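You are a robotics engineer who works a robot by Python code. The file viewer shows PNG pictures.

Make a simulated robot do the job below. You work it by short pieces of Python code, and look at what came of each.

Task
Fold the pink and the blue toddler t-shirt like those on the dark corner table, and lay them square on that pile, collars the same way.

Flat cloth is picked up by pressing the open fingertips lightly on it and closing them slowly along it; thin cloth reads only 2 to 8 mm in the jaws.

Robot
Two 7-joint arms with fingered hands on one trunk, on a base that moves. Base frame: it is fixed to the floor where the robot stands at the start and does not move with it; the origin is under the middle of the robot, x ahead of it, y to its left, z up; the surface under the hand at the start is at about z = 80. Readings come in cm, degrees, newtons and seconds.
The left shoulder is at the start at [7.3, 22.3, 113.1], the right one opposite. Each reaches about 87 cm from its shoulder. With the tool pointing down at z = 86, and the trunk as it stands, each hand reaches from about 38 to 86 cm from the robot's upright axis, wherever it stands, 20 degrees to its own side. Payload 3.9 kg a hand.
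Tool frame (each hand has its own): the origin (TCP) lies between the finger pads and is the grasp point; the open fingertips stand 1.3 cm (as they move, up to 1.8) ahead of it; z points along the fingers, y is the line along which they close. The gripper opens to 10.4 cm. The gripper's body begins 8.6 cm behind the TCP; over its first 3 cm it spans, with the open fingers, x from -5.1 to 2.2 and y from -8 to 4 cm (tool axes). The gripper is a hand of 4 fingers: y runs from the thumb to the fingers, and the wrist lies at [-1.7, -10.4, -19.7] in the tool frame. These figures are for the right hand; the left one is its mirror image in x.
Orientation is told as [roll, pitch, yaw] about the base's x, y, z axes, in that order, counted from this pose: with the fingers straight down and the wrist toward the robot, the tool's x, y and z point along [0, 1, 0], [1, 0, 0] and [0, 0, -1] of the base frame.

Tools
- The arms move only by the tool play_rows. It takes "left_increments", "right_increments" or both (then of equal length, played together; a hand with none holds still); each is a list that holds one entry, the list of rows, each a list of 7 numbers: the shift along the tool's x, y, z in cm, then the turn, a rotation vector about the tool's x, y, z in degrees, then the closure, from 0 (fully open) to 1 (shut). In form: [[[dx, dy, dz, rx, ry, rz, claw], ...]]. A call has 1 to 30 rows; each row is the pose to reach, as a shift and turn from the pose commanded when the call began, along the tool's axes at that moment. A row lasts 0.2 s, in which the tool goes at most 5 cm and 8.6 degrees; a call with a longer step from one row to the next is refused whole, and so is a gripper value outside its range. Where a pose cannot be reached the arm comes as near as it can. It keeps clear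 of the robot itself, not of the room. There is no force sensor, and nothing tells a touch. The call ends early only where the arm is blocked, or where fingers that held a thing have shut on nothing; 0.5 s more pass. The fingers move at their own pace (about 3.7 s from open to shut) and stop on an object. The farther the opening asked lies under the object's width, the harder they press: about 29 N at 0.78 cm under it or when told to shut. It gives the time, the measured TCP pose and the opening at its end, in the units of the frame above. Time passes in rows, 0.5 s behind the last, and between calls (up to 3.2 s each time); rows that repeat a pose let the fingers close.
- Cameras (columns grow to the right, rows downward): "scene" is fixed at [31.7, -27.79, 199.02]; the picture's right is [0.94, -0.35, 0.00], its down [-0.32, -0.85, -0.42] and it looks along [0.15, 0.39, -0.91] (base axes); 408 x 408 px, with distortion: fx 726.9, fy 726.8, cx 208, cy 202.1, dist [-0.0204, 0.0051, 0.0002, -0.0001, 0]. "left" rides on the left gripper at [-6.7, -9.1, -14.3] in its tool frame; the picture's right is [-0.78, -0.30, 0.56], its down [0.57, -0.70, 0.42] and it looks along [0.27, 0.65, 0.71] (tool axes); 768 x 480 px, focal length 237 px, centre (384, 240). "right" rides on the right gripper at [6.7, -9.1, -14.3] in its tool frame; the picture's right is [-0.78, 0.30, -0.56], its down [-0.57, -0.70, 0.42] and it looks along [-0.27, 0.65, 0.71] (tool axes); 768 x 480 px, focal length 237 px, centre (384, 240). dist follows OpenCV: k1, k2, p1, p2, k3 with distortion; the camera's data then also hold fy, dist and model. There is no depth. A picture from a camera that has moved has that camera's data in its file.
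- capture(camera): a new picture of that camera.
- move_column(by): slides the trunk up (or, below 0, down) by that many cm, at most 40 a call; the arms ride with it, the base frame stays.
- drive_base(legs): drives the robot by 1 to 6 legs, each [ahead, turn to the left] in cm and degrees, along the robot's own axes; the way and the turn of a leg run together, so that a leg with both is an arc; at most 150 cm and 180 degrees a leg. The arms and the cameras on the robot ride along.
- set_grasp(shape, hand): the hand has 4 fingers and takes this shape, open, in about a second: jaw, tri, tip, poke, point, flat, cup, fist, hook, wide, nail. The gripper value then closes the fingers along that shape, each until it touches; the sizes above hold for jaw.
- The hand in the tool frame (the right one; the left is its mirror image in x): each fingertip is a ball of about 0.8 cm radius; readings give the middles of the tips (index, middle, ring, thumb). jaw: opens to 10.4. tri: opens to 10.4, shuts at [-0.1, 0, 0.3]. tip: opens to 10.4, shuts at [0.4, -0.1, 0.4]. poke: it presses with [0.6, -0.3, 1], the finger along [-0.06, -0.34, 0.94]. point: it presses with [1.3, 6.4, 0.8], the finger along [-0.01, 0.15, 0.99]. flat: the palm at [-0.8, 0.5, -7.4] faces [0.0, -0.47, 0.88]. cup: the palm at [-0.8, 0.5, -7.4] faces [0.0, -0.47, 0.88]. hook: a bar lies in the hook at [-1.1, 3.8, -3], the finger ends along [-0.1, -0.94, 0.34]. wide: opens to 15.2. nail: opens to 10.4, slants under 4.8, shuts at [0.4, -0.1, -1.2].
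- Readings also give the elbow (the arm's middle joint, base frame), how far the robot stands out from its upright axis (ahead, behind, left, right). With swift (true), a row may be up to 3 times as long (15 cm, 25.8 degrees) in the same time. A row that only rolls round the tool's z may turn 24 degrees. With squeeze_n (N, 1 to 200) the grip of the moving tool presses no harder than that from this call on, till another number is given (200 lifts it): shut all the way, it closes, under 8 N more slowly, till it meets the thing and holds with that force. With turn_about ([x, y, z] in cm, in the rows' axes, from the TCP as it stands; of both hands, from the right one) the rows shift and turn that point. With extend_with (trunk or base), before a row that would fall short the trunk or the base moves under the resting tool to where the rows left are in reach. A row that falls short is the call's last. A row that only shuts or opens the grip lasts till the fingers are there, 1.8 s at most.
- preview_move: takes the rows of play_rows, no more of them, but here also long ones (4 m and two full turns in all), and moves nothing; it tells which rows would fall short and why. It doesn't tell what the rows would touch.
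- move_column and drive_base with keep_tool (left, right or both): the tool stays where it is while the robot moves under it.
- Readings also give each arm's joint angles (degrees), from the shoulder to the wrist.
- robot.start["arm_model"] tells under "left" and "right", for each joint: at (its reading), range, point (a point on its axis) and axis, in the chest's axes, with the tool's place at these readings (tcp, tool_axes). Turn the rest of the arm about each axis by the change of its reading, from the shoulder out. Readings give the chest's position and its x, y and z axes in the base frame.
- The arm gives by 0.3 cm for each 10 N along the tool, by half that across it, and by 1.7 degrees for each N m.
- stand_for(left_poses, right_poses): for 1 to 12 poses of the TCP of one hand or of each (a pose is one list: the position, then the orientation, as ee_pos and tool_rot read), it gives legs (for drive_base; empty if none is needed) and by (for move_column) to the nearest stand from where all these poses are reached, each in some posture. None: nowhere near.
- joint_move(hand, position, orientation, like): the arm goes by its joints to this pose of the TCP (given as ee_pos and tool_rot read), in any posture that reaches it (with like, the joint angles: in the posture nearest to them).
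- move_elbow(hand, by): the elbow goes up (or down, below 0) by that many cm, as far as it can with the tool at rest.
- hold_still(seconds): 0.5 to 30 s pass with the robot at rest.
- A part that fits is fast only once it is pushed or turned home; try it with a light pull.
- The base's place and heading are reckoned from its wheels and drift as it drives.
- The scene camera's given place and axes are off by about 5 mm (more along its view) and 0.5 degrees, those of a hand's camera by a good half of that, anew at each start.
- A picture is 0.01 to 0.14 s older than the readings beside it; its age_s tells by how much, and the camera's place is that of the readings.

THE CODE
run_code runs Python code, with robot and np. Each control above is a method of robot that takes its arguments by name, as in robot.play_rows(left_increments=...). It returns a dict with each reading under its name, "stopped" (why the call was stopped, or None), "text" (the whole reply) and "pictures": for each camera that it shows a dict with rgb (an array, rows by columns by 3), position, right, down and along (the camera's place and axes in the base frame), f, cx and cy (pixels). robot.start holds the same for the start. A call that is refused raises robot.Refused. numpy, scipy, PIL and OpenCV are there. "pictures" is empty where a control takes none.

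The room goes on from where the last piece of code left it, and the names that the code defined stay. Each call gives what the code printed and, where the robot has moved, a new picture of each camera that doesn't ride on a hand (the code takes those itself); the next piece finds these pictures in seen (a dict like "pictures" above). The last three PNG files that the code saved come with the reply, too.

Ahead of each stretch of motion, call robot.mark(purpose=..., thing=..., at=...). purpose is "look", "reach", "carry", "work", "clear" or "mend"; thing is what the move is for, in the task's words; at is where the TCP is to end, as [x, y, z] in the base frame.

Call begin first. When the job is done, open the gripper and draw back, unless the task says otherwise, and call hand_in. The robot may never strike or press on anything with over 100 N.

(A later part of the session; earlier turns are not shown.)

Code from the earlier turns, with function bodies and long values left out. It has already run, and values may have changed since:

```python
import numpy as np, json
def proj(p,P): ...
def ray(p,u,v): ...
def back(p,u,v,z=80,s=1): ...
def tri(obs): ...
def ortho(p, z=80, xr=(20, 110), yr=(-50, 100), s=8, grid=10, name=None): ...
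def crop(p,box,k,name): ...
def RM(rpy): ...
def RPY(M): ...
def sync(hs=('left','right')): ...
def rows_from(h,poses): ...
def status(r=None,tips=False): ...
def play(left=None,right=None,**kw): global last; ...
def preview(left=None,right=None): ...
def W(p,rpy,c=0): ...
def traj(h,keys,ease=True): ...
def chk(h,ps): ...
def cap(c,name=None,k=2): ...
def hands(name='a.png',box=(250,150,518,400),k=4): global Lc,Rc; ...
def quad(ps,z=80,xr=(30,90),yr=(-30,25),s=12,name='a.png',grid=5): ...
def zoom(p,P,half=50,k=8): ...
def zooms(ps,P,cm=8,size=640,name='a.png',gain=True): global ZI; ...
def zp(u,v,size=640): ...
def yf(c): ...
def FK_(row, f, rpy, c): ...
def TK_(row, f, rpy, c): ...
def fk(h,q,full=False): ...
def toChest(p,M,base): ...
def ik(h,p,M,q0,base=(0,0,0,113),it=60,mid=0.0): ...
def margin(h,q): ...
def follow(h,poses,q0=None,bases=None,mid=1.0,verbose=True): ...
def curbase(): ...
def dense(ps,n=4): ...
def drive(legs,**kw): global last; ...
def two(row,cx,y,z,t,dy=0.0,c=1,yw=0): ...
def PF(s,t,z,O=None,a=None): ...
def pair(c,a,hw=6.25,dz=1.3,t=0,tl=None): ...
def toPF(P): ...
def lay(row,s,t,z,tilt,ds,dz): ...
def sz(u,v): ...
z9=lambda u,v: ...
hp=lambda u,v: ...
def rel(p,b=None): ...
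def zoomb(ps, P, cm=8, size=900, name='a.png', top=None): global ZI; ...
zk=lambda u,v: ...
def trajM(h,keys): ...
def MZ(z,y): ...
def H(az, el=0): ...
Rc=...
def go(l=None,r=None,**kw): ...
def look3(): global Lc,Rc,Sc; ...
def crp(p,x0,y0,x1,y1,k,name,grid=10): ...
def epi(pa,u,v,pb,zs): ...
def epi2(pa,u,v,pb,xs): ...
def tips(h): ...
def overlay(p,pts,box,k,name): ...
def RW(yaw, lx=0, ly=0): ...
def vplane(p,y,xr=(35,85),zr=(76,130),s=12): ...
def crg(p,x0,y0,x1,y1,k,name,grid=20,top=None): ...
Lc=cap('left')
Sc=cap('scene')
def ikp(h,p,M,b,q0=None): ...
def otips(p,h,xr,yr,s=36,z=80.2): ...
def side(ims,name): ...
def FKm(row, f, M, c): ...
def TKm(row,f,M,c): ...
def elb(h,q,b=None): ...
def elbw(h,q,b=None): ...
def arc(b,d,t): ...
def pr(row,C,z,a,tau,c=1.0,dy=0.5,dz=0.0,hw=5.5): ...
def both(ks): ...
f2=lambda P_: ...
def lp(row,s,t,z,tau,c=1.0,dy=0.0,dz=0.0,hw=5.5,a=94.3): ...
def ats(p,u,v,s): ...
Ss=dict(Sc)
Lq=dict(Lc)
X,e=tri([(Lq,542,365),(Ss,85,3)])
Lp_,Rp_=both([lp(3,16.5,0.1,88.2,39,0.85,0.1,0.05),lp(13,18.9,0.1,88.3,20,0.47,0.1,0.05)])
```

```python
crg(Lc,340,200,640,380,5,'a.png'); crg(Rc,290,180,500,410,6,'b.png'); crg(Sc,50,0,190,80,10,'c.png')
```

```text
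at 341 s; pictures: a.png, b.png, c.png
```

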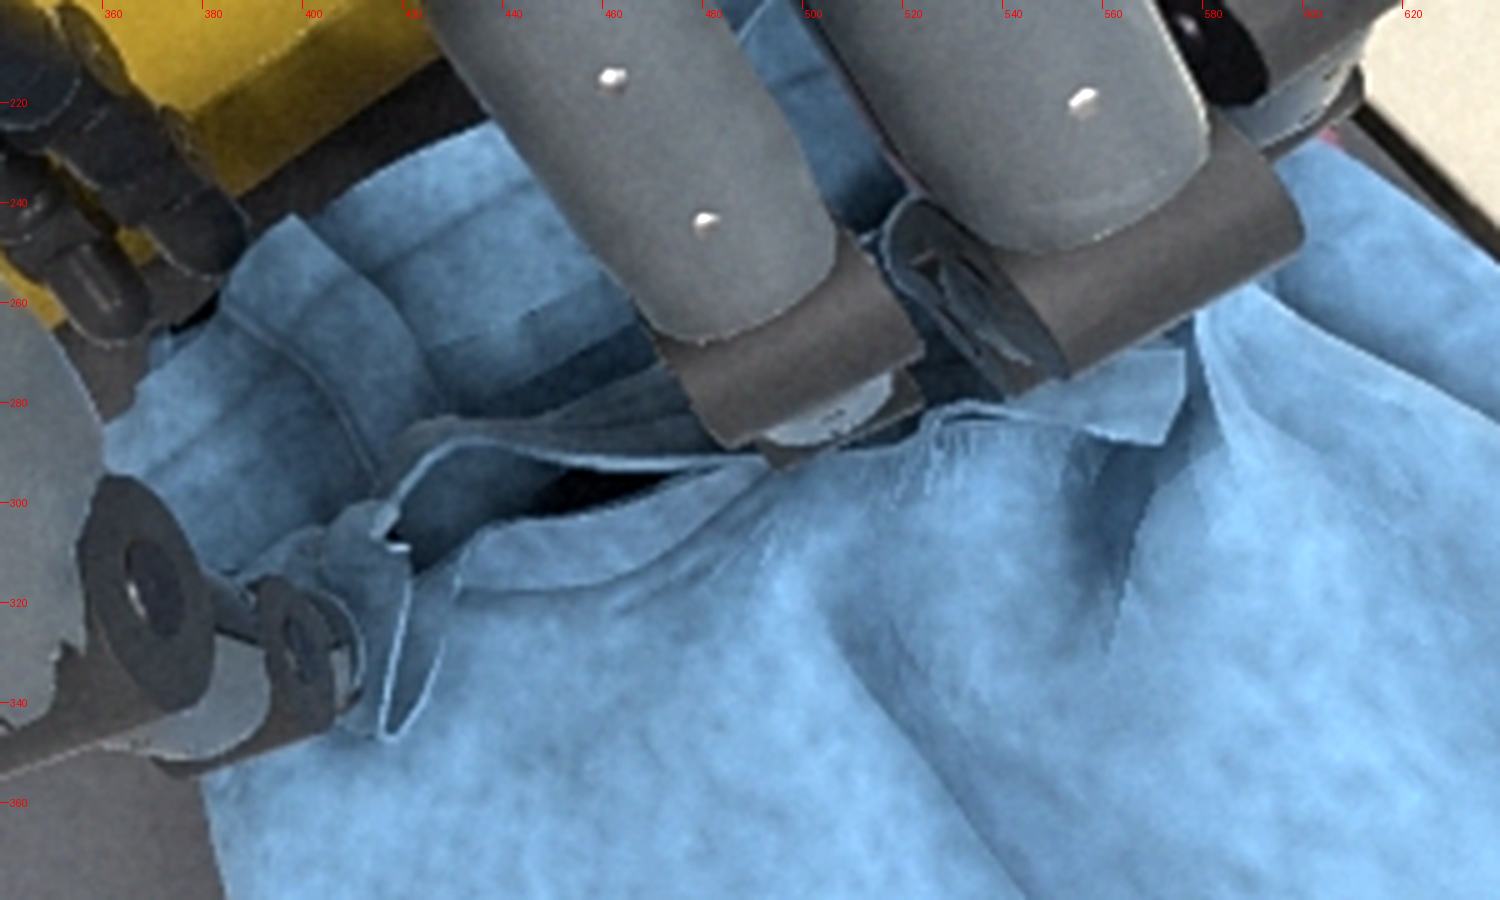

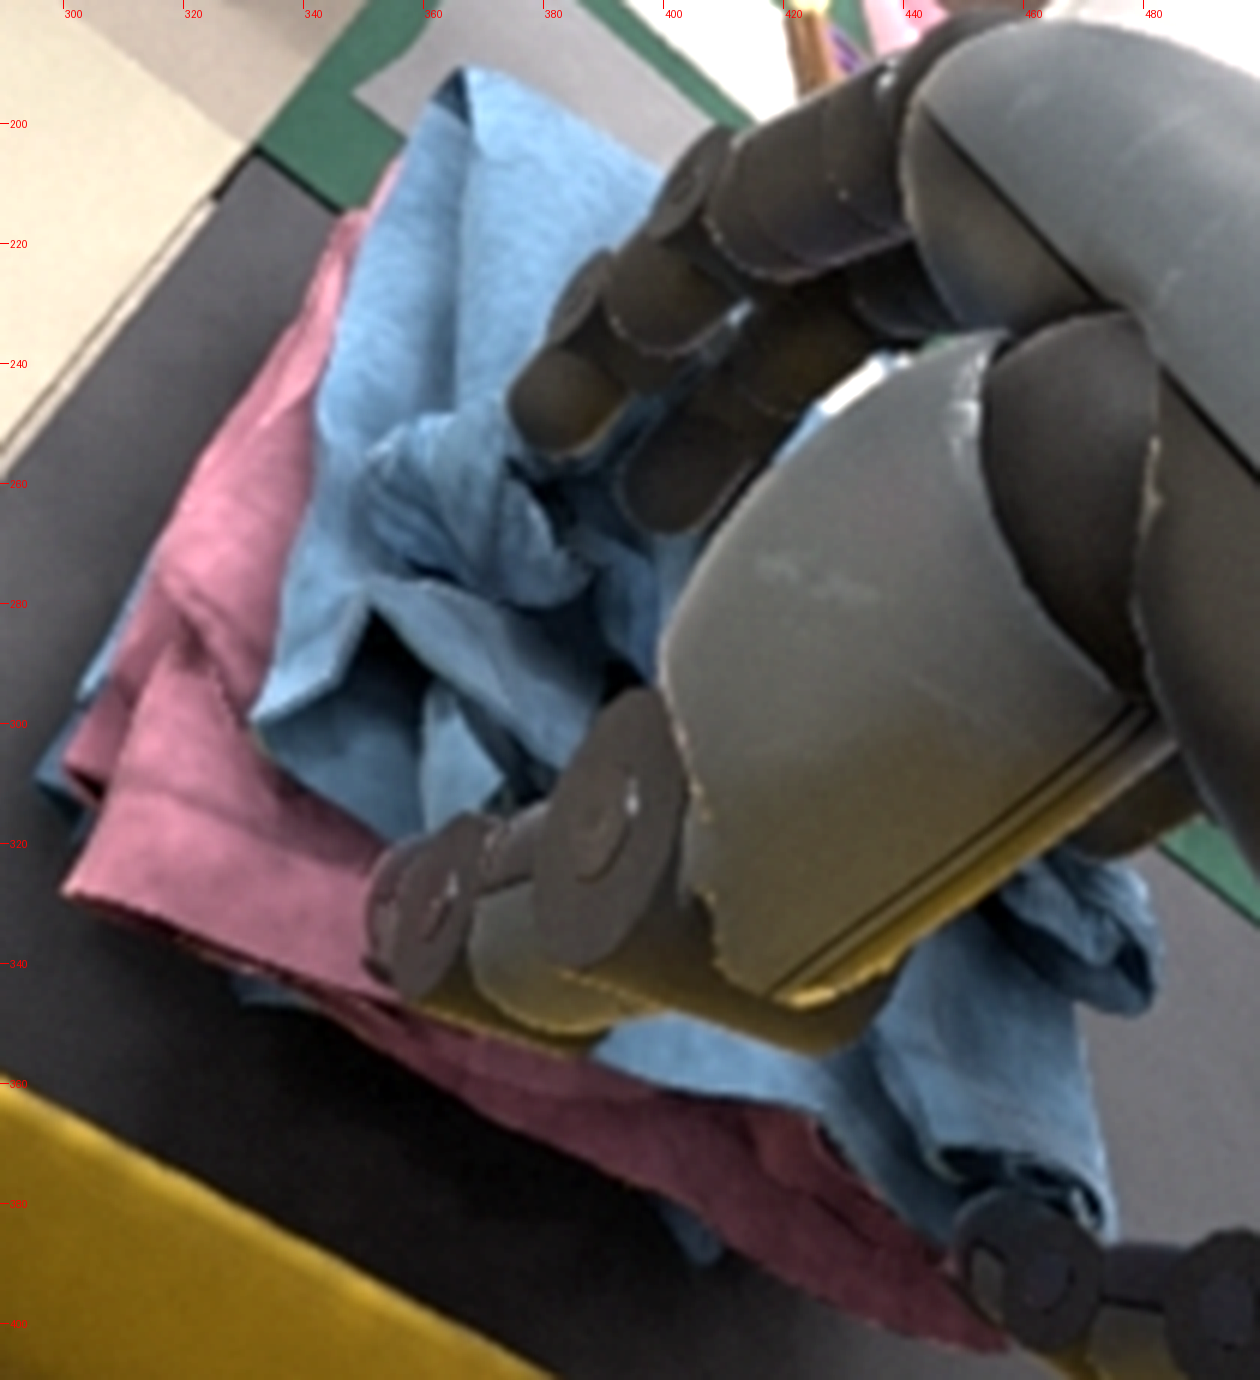

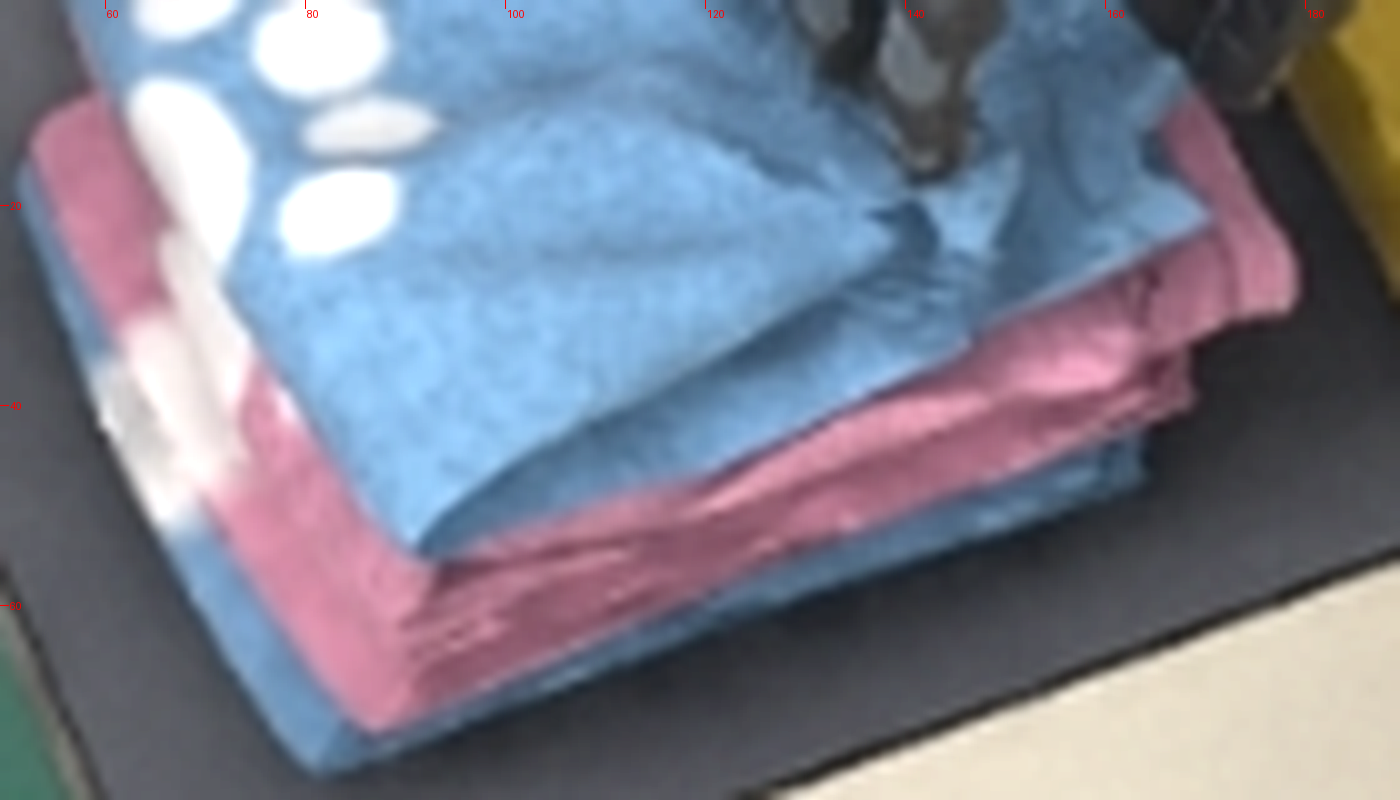

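```python
robot.mark(purpose='work',thing='blue t-shirt: smooth the collar end flat',at=[float(v) for v in PF(17.3,0,94)])
Lp_,Rp_=both([lp(3,19.0,0.1,90.2,15,0.35,0.1,0.05),lp(8,17.3,0.1,94.0,4,0.25,0.1,0.05)])
if go(Lp_,Rp_): look3()
print([f2(p) for p in tips('left')],[f2(p) for p in tips('right')])
```

```text
left pos [53.64, 70.31, 93.91] cmd [53.63 70.33 93.95] rot [0.2, 3.9, 4.3] gap 7.71 c 0.25 J [62.1, 48.9, -52.8, 104.5, 69.6, -68.3, 17.0]
right pos [54.66, 59.43, 94.06] cmd [54.65 59.38 94.05] rot [-0.1, -4.1, -175.6] gap 7.92 c 0.25 J [98.6, 45.9, -110.7, 70.9, -21.0, 77.7, 68.4]
t 343.2 stopped None chest [19.1, 20.37, 112.98] base [19.08, 20.25, 51.9]
[array([21.7,  4.4, 93.2]), array([21.9,  6.7, 93.2]), array([21.9,  8.9, 93.7]), array([12.4,  5.6, 93.9])] [array([12.8, -6.4, 94. ]), array([12.6, -4.2, 94. ]), array([12.8, -2. , 94.3]), array([22.2, -5.4, 93.4])]
at 343 s; pictures: scene, b.png, c.png, a.png
```

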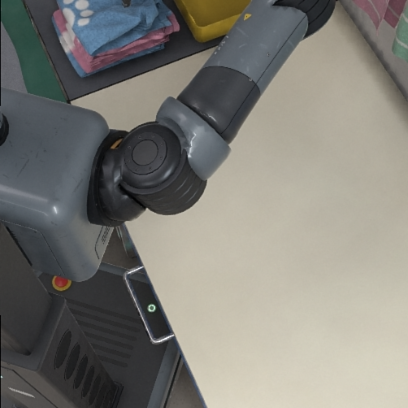

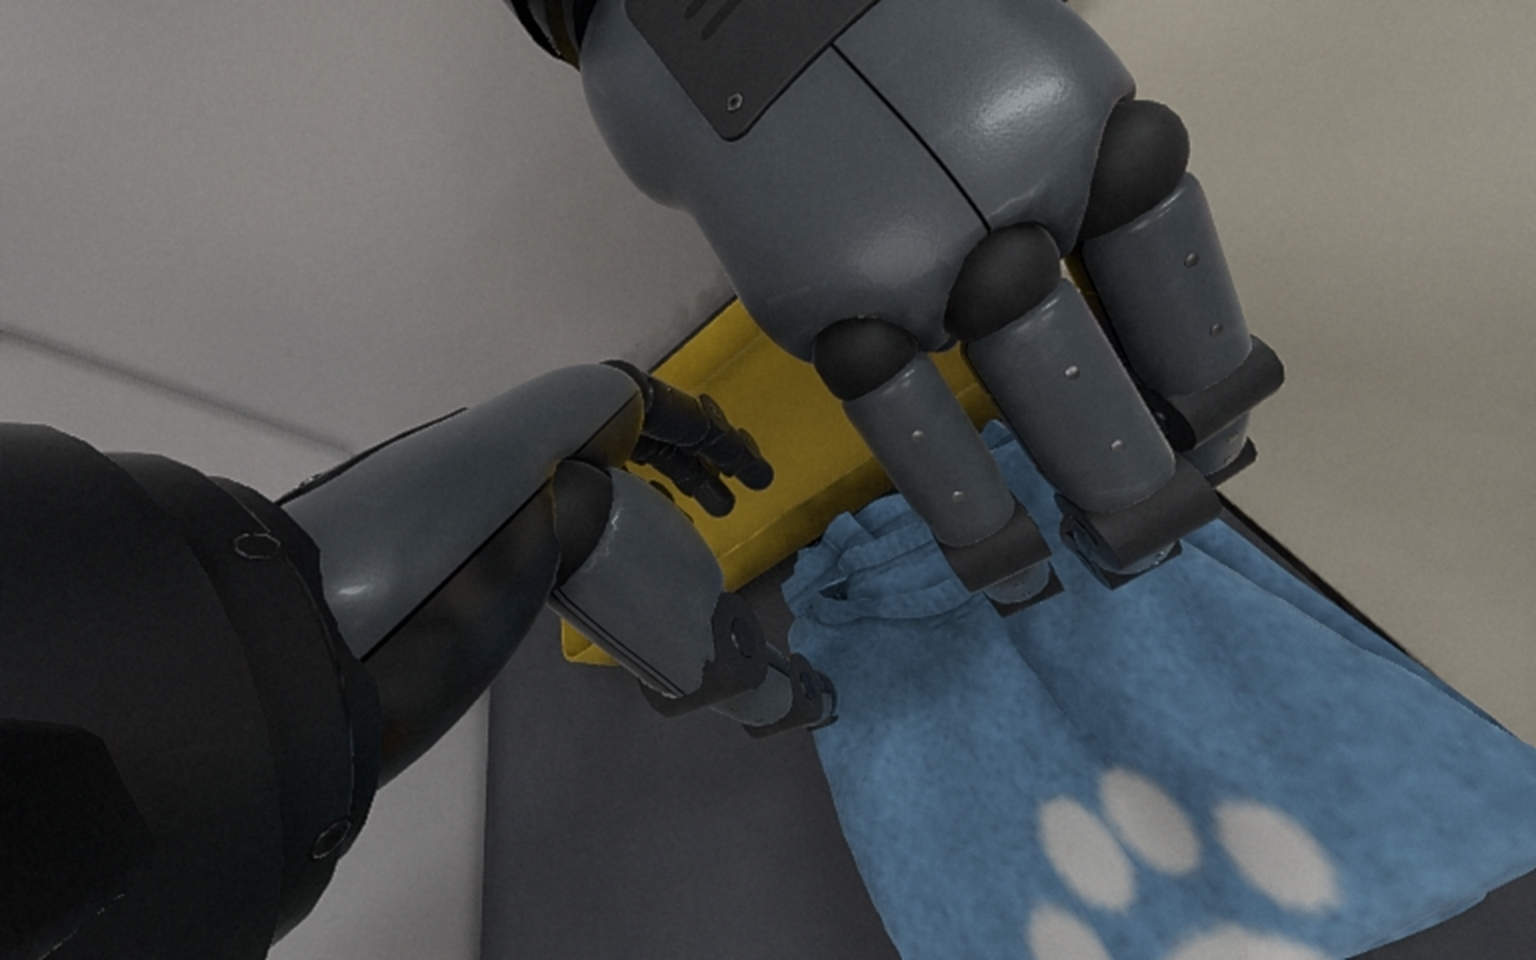

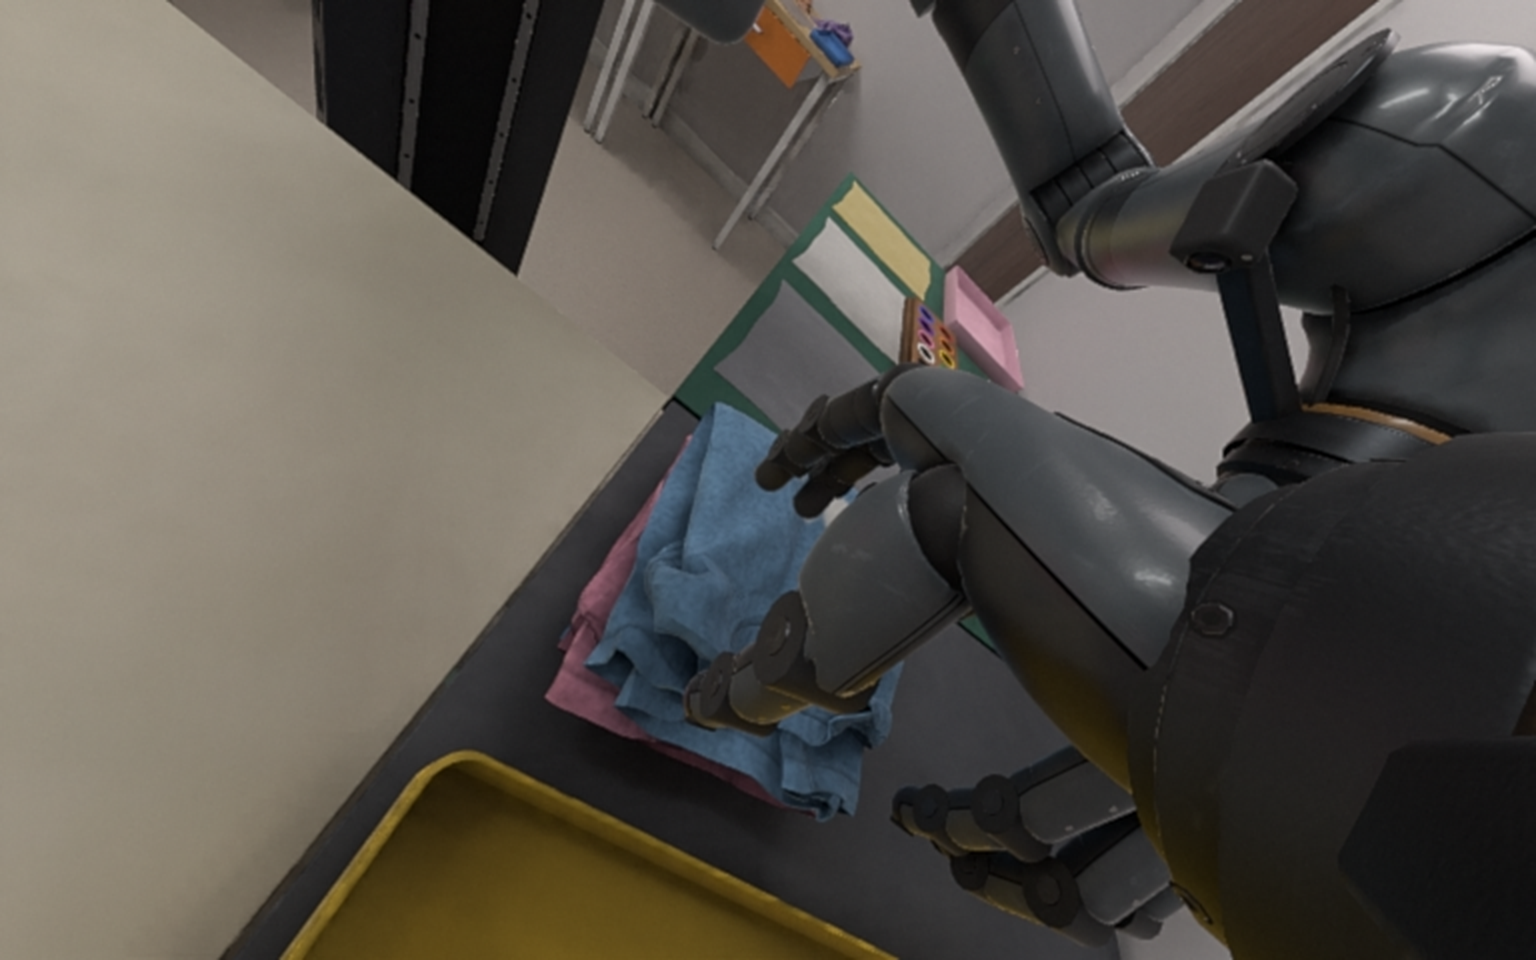

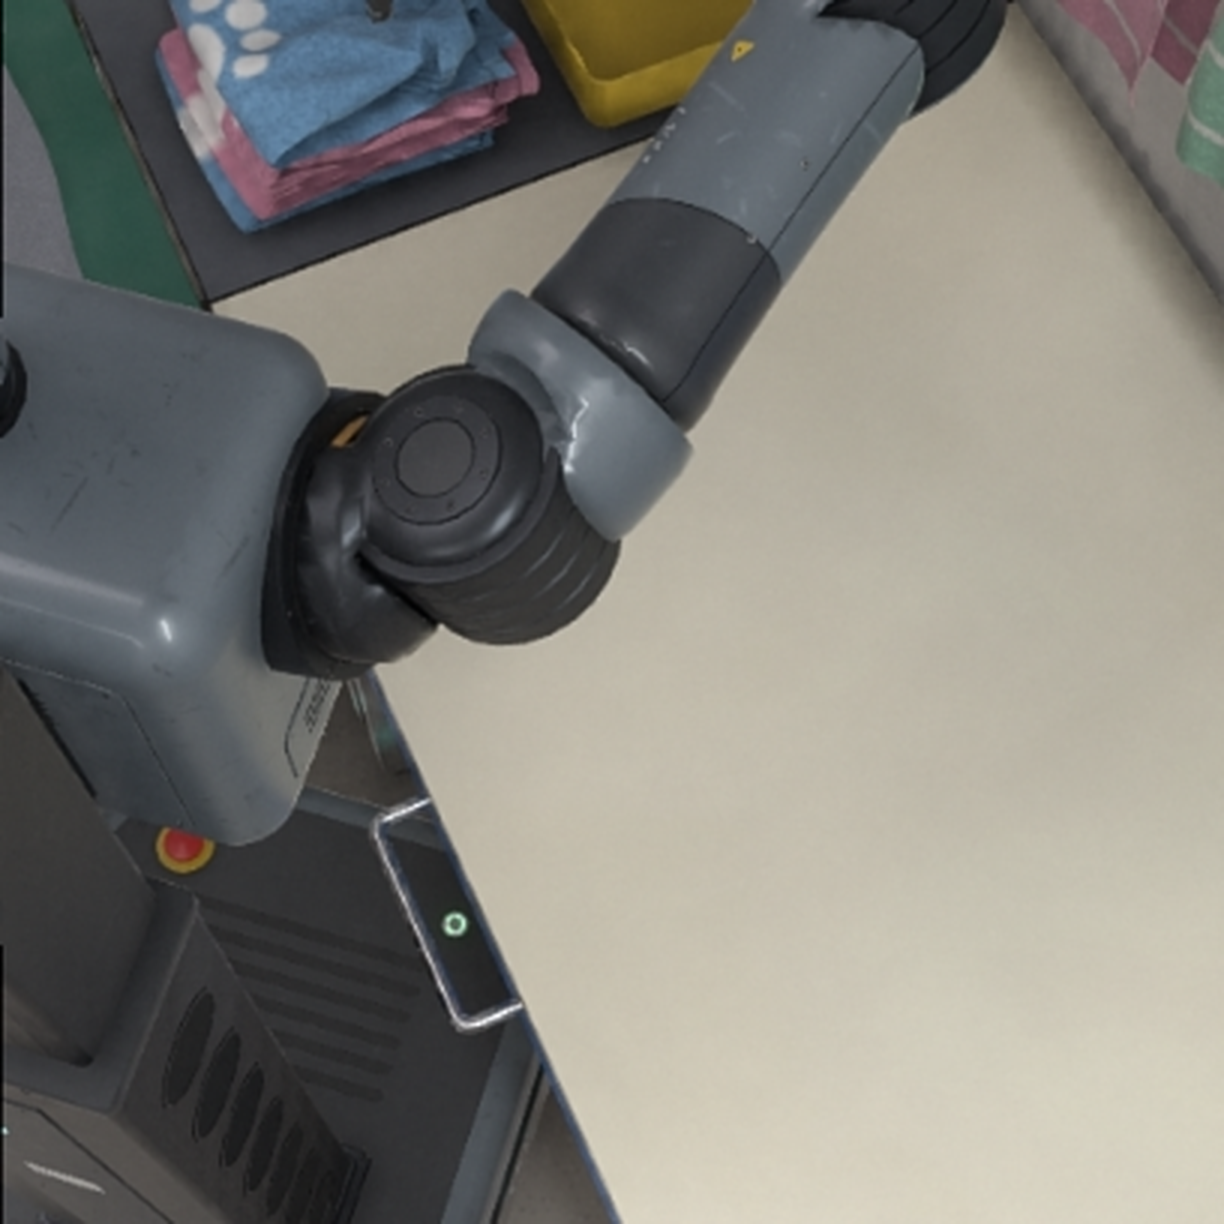

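```python
Ss=dict(Sc); Ss['position']=np.array(Sc['position'])+[1.38,-1.8,0]
Lq=dict(Lc); Lq['cx']=Lc['cx']-4; Lq['cy']=Lc['cy']-3; Lq['position']=np.array(Lc['position'])+[0.67,-0.94,0]
crg(Lc,370,200,640,380,5,'a.png'); crg(Rc,260,190,470,420,6,'b.png'); crg(Sc,50,0,190,80,10,'c.png')
R1,L1,S1=Rc,Lq,Ss
```

```text
at 343 s; pictures: a.png, b.png, c.png
```

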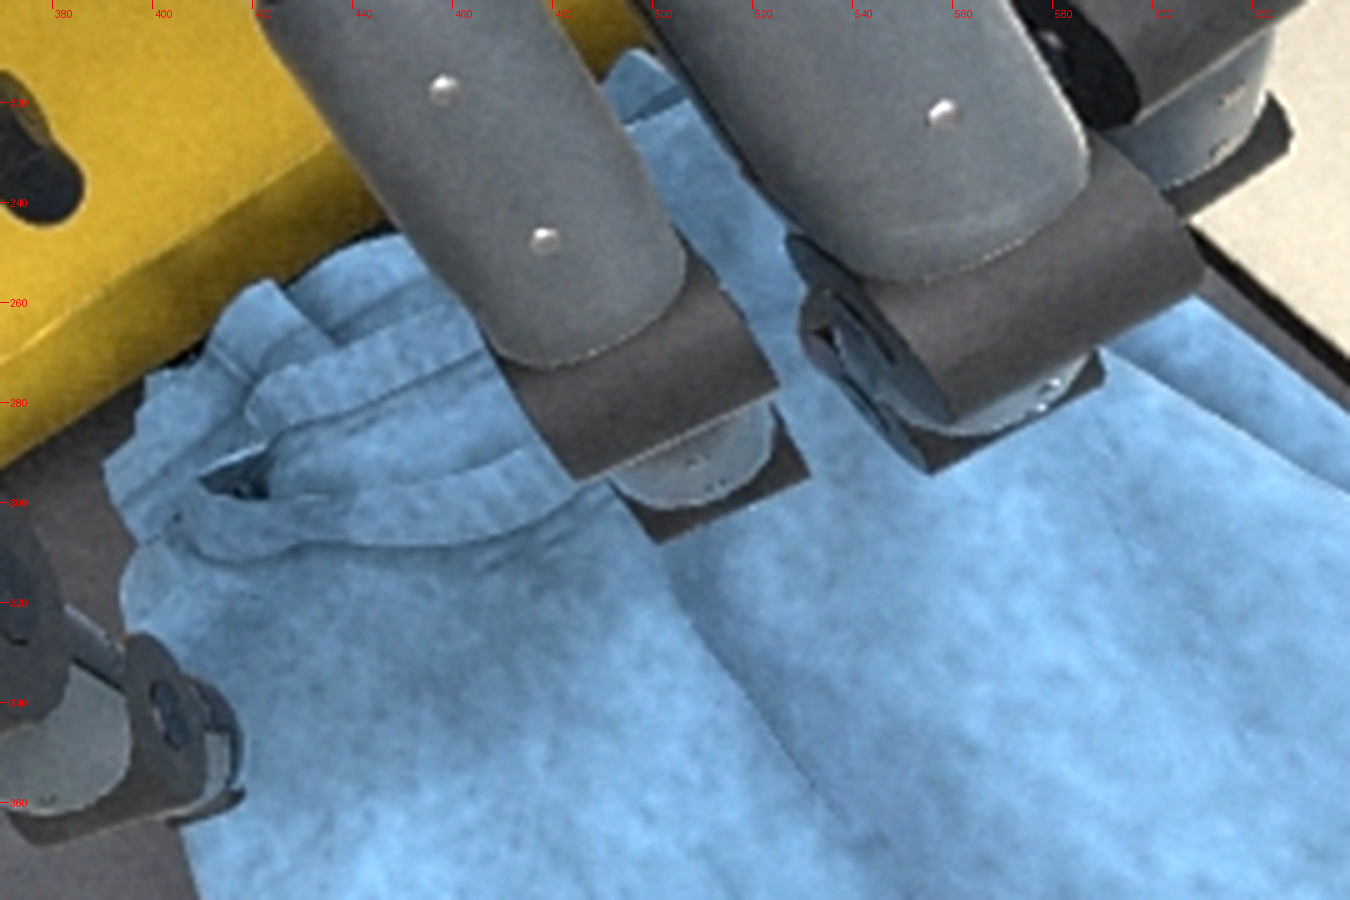

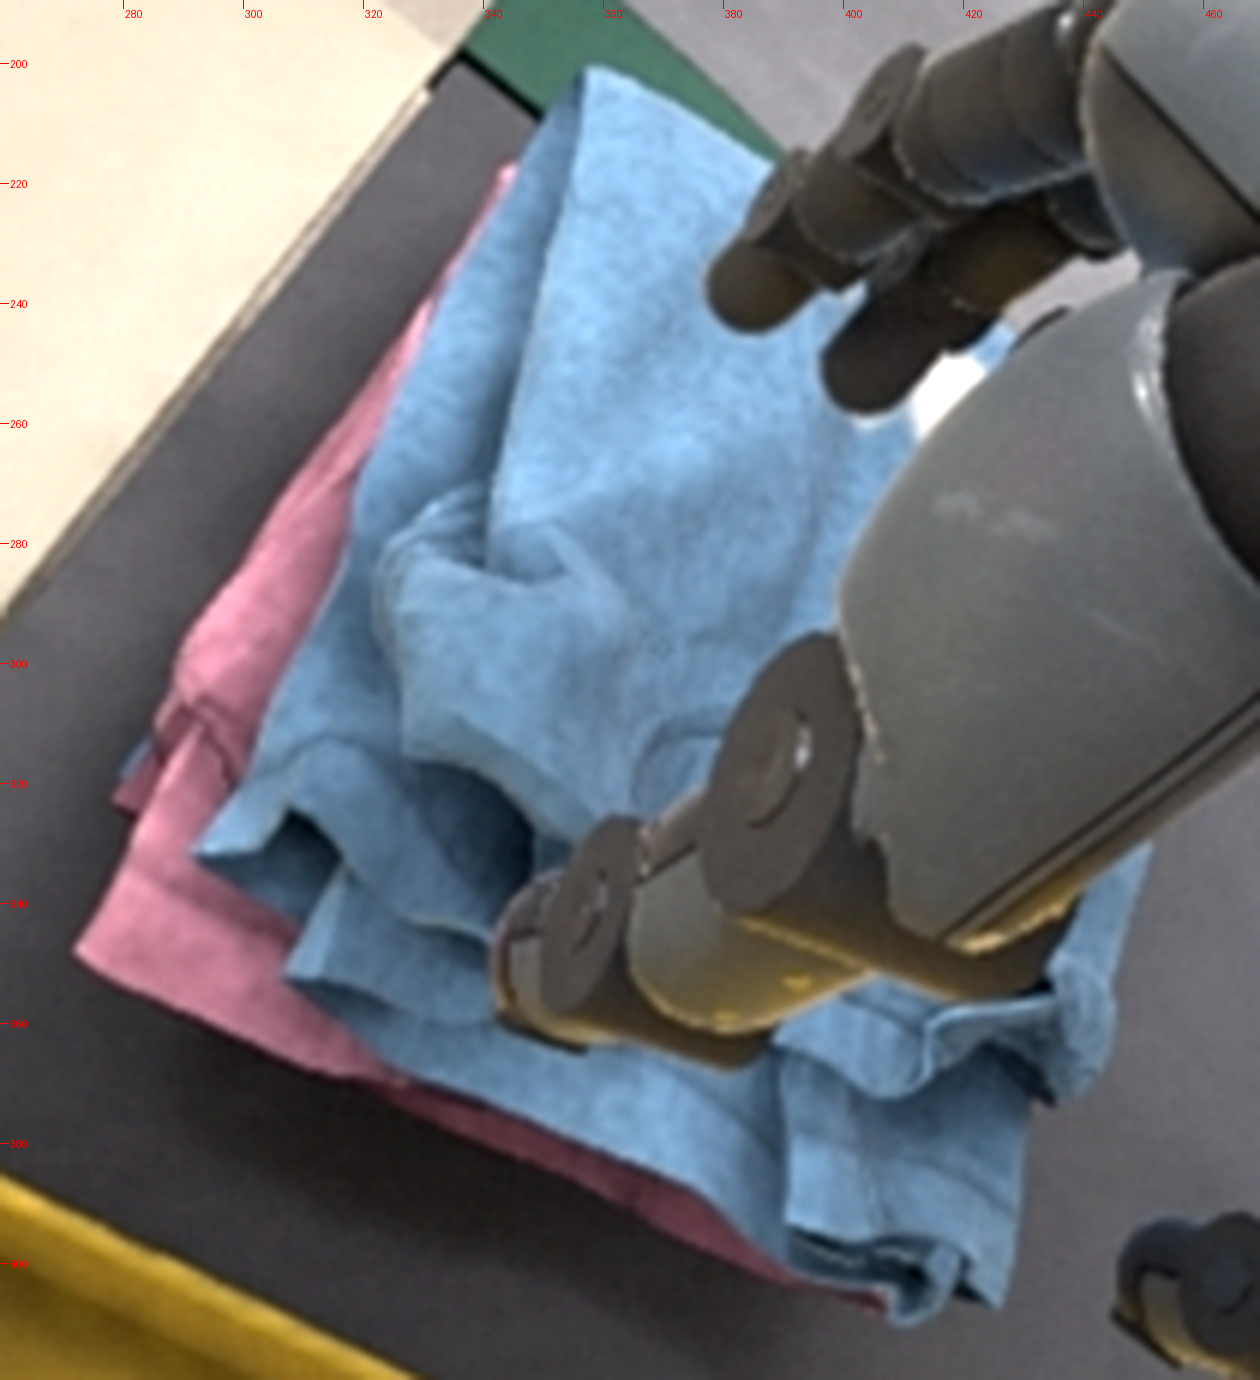

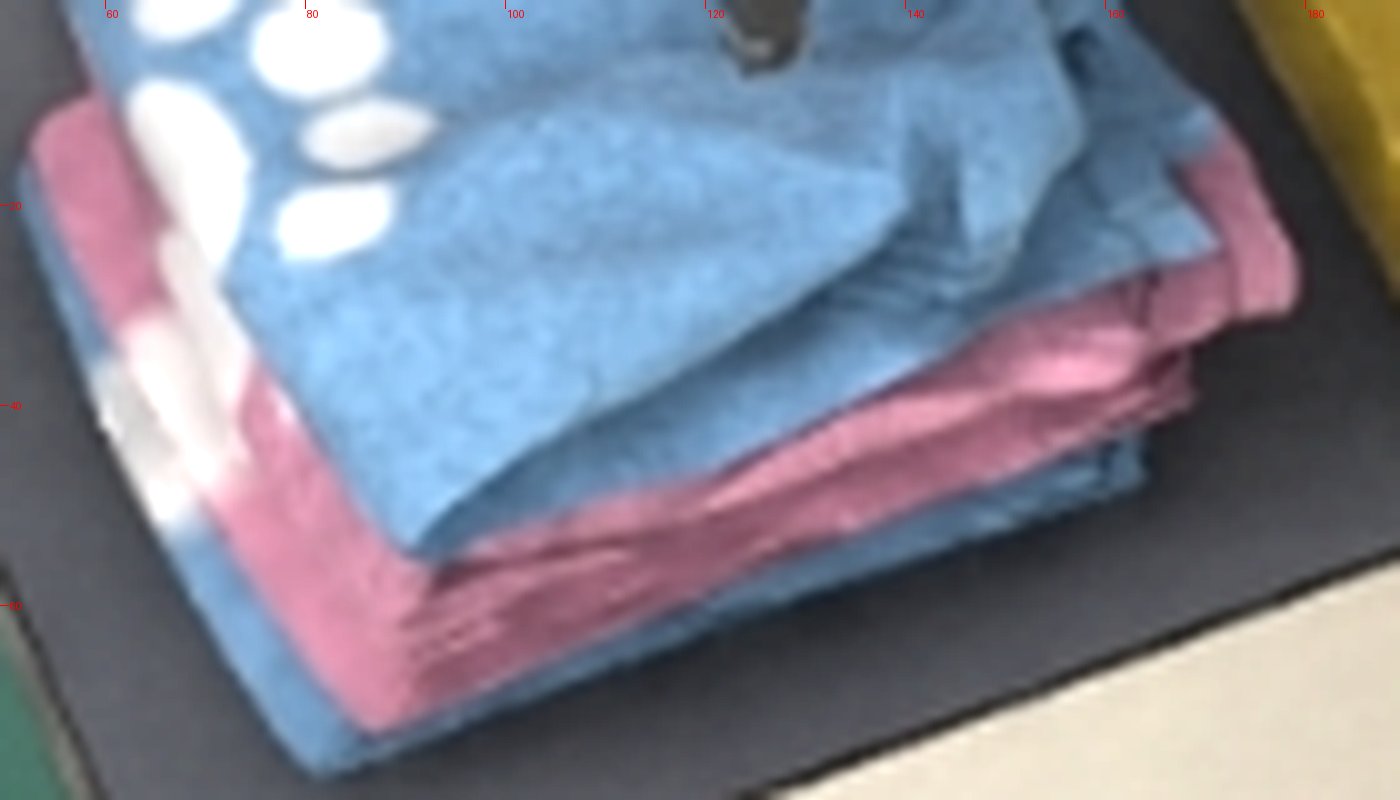

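```python
for n,a,b in (('fold corner',(357,202),(91,55)),('pleat',(341,282),(139.5,18)),('shoulder corner',(325,290),(149,27)),('shoulder tip',(334,310),(157,12)),('hem corner',(292,332),(171,24)),('hem flap',(307,352),(171,11)),('pink hem',(272,348),(179,30))):
    X,e=tri([(R1,*a),(S1,*b)]); print(n,f2(X),e)
for n,a,b in (('far collar tip',(414,358),(410,296)),('far collar back',(408,371),(419,280)),('hem far',(426,407),(390,293)),('hem flap far',(391,394),(423,256)),('far shoulder',(444,357),(394,318))):
    X,e=tri([(R1,*a),(L1,*b)]); print(n,f2(X),e)
quad([L1,R1,S1],z=88,xr=(32,64),yr=(48,80),s=20,name='c.png')
```

```text
fold corner [ 3.8 -9.5 87.7] [np.float64(0.04), np.float64(0.04)]
pleat [15.2 -6.7 88.7] [np.float64(0.5), np.float64(0.5)]
shoulder corner [16.3 -7.7 87.2] [np.float64(0.07), np.float64(0.07)]
shoulder tip [18.5 -6.7 89.2] [np.float64(0.07), np.float64(0.07)]
hem corner [20.6 -8.4 86.4] [np.float64(0.14), np.float64(0.14)]
hem flap [21.6 -6.6 87.6] [np.float64(0.33), np.float64(0.33)]
pink hem [21.9 -8.9 84.5] [np.float64(0.07), np.float64(0.07)]
far collar tip [18.   4.4 87.6] [np.float64(0.72), np.float64(0.72)]
far collar back [19.3  3.4 87.4] [np.float64(0.17), np.float64(0.17)]
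hem far [20.8  7.8 85.5] [np.float64(0.02), np.float64(0.02)]
hem flap far [21.6  2.2 86.9] [np.float64(0.01), np.float64(0.01)]
far shoulder [16.7  6.7 88.9] [np.float64(0.25), np.float64(0.25)]
at 343 s; pictures: c.png
```

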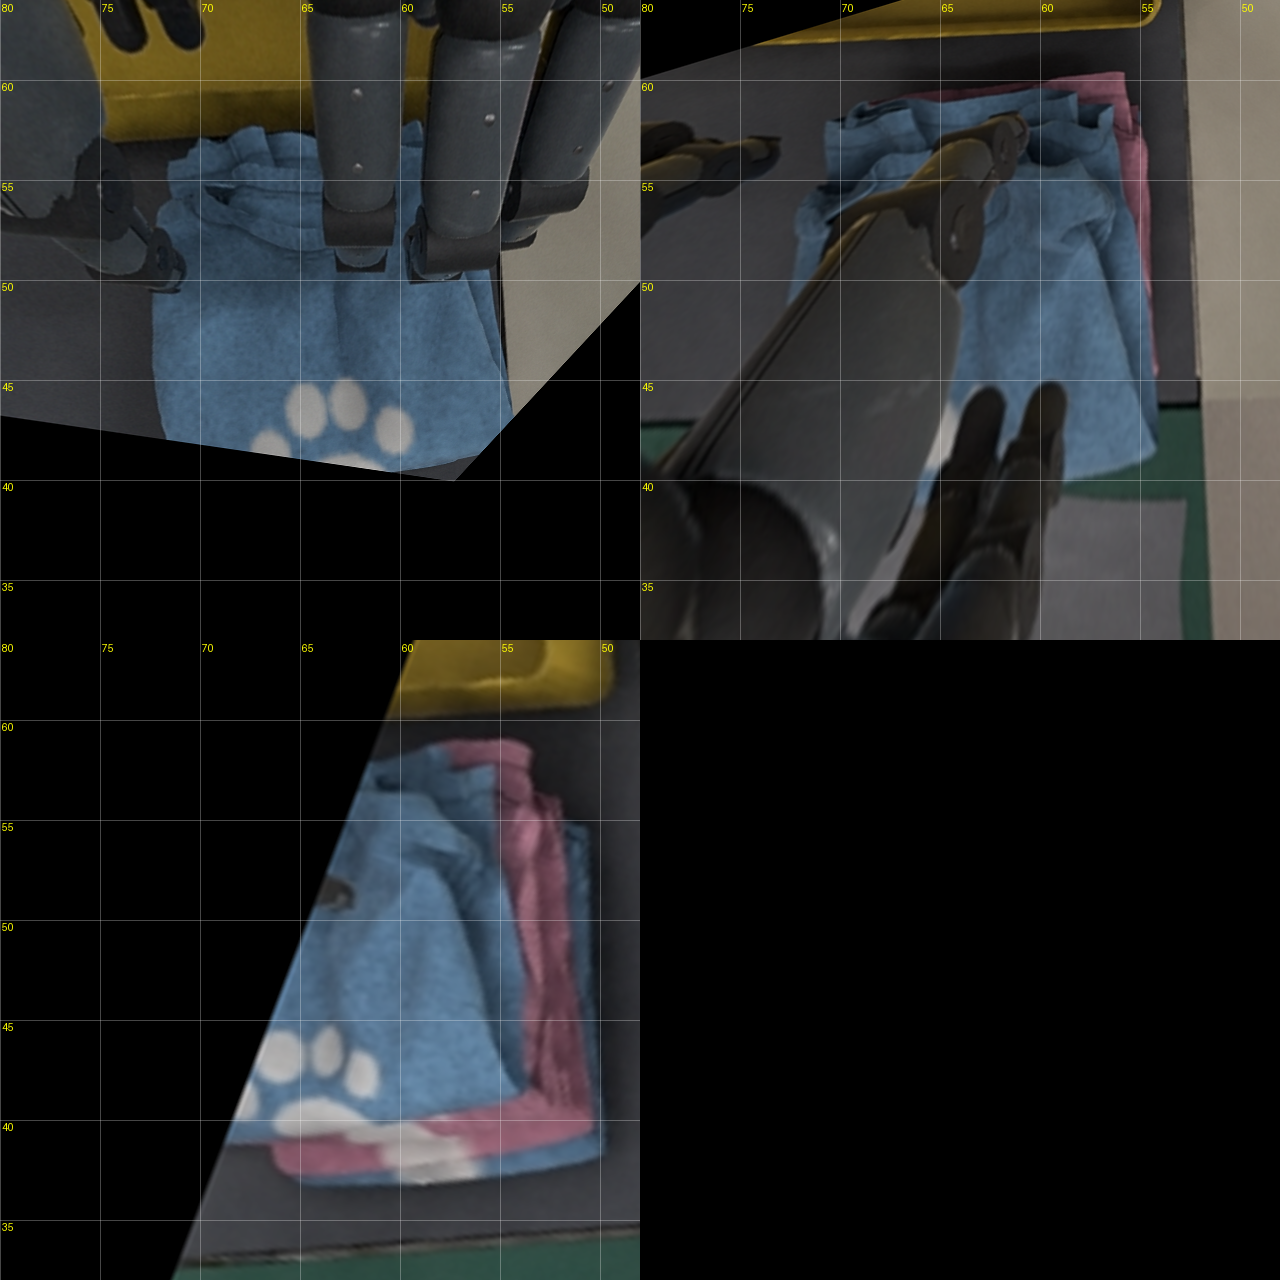

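```python
robot.mark(purpose='work',thing='blue t-shirt: smooth the shoulders flat',at=[float(v) for v in PF(22,0,88)])
Lp_,Rp_=both([lp(4,20.6,0.1,90.8,4,0.25,0.1,0.05,hw=5.3),lp(8,21.0,0.1,87.9,4,0.25,0.1,0.0,hw=5.3),lp(14,22.0,0.1,87.7,4,0.25,0.1,0.0,hw=6.8)])
if go(Lp_,Rp_): look3()
print([f2(p) for p in tips('left')],[f2(p) for p in tips('right')])
```

```text
left pos [58.26, 71.98, 87.63] cmd [58.21 72.   87.7 ] rot [0.2, 4.1, 4.2] gap 7.71 c 0.25 J [63.1, 39.3, -58.8, 89.6, 66.2, -61.5, 12.4]
right pos [59.43, 58.42, 87.72] cmd [59.43 58.45 87.7 ] rot [-0.1, -4.1, -175.6] gap 7.94 c 0.25 J [91.2, 44.5, -112.2, 63.0, -22.5, 79.0, 60.4]
t 346.4 stopped None chest [19.1, 20.36, 112.96] base [19.08, 20.25, 51.9]
[array([26.5,  5.7, 86.9]), array([26.6,  8. , 86.9]), array([26.6, 10.2, 87.4]), array([17.1,  6.9, 87.6])] [array([17.4, -7.7, 87.7]), array([17.3, -5.6, 87.7]), array([17.5, -3.3, 87.9]), array([26.9, -6.8, 87.1])]
at 347 s; pictures: scene, b.png, c.png, a.png
```

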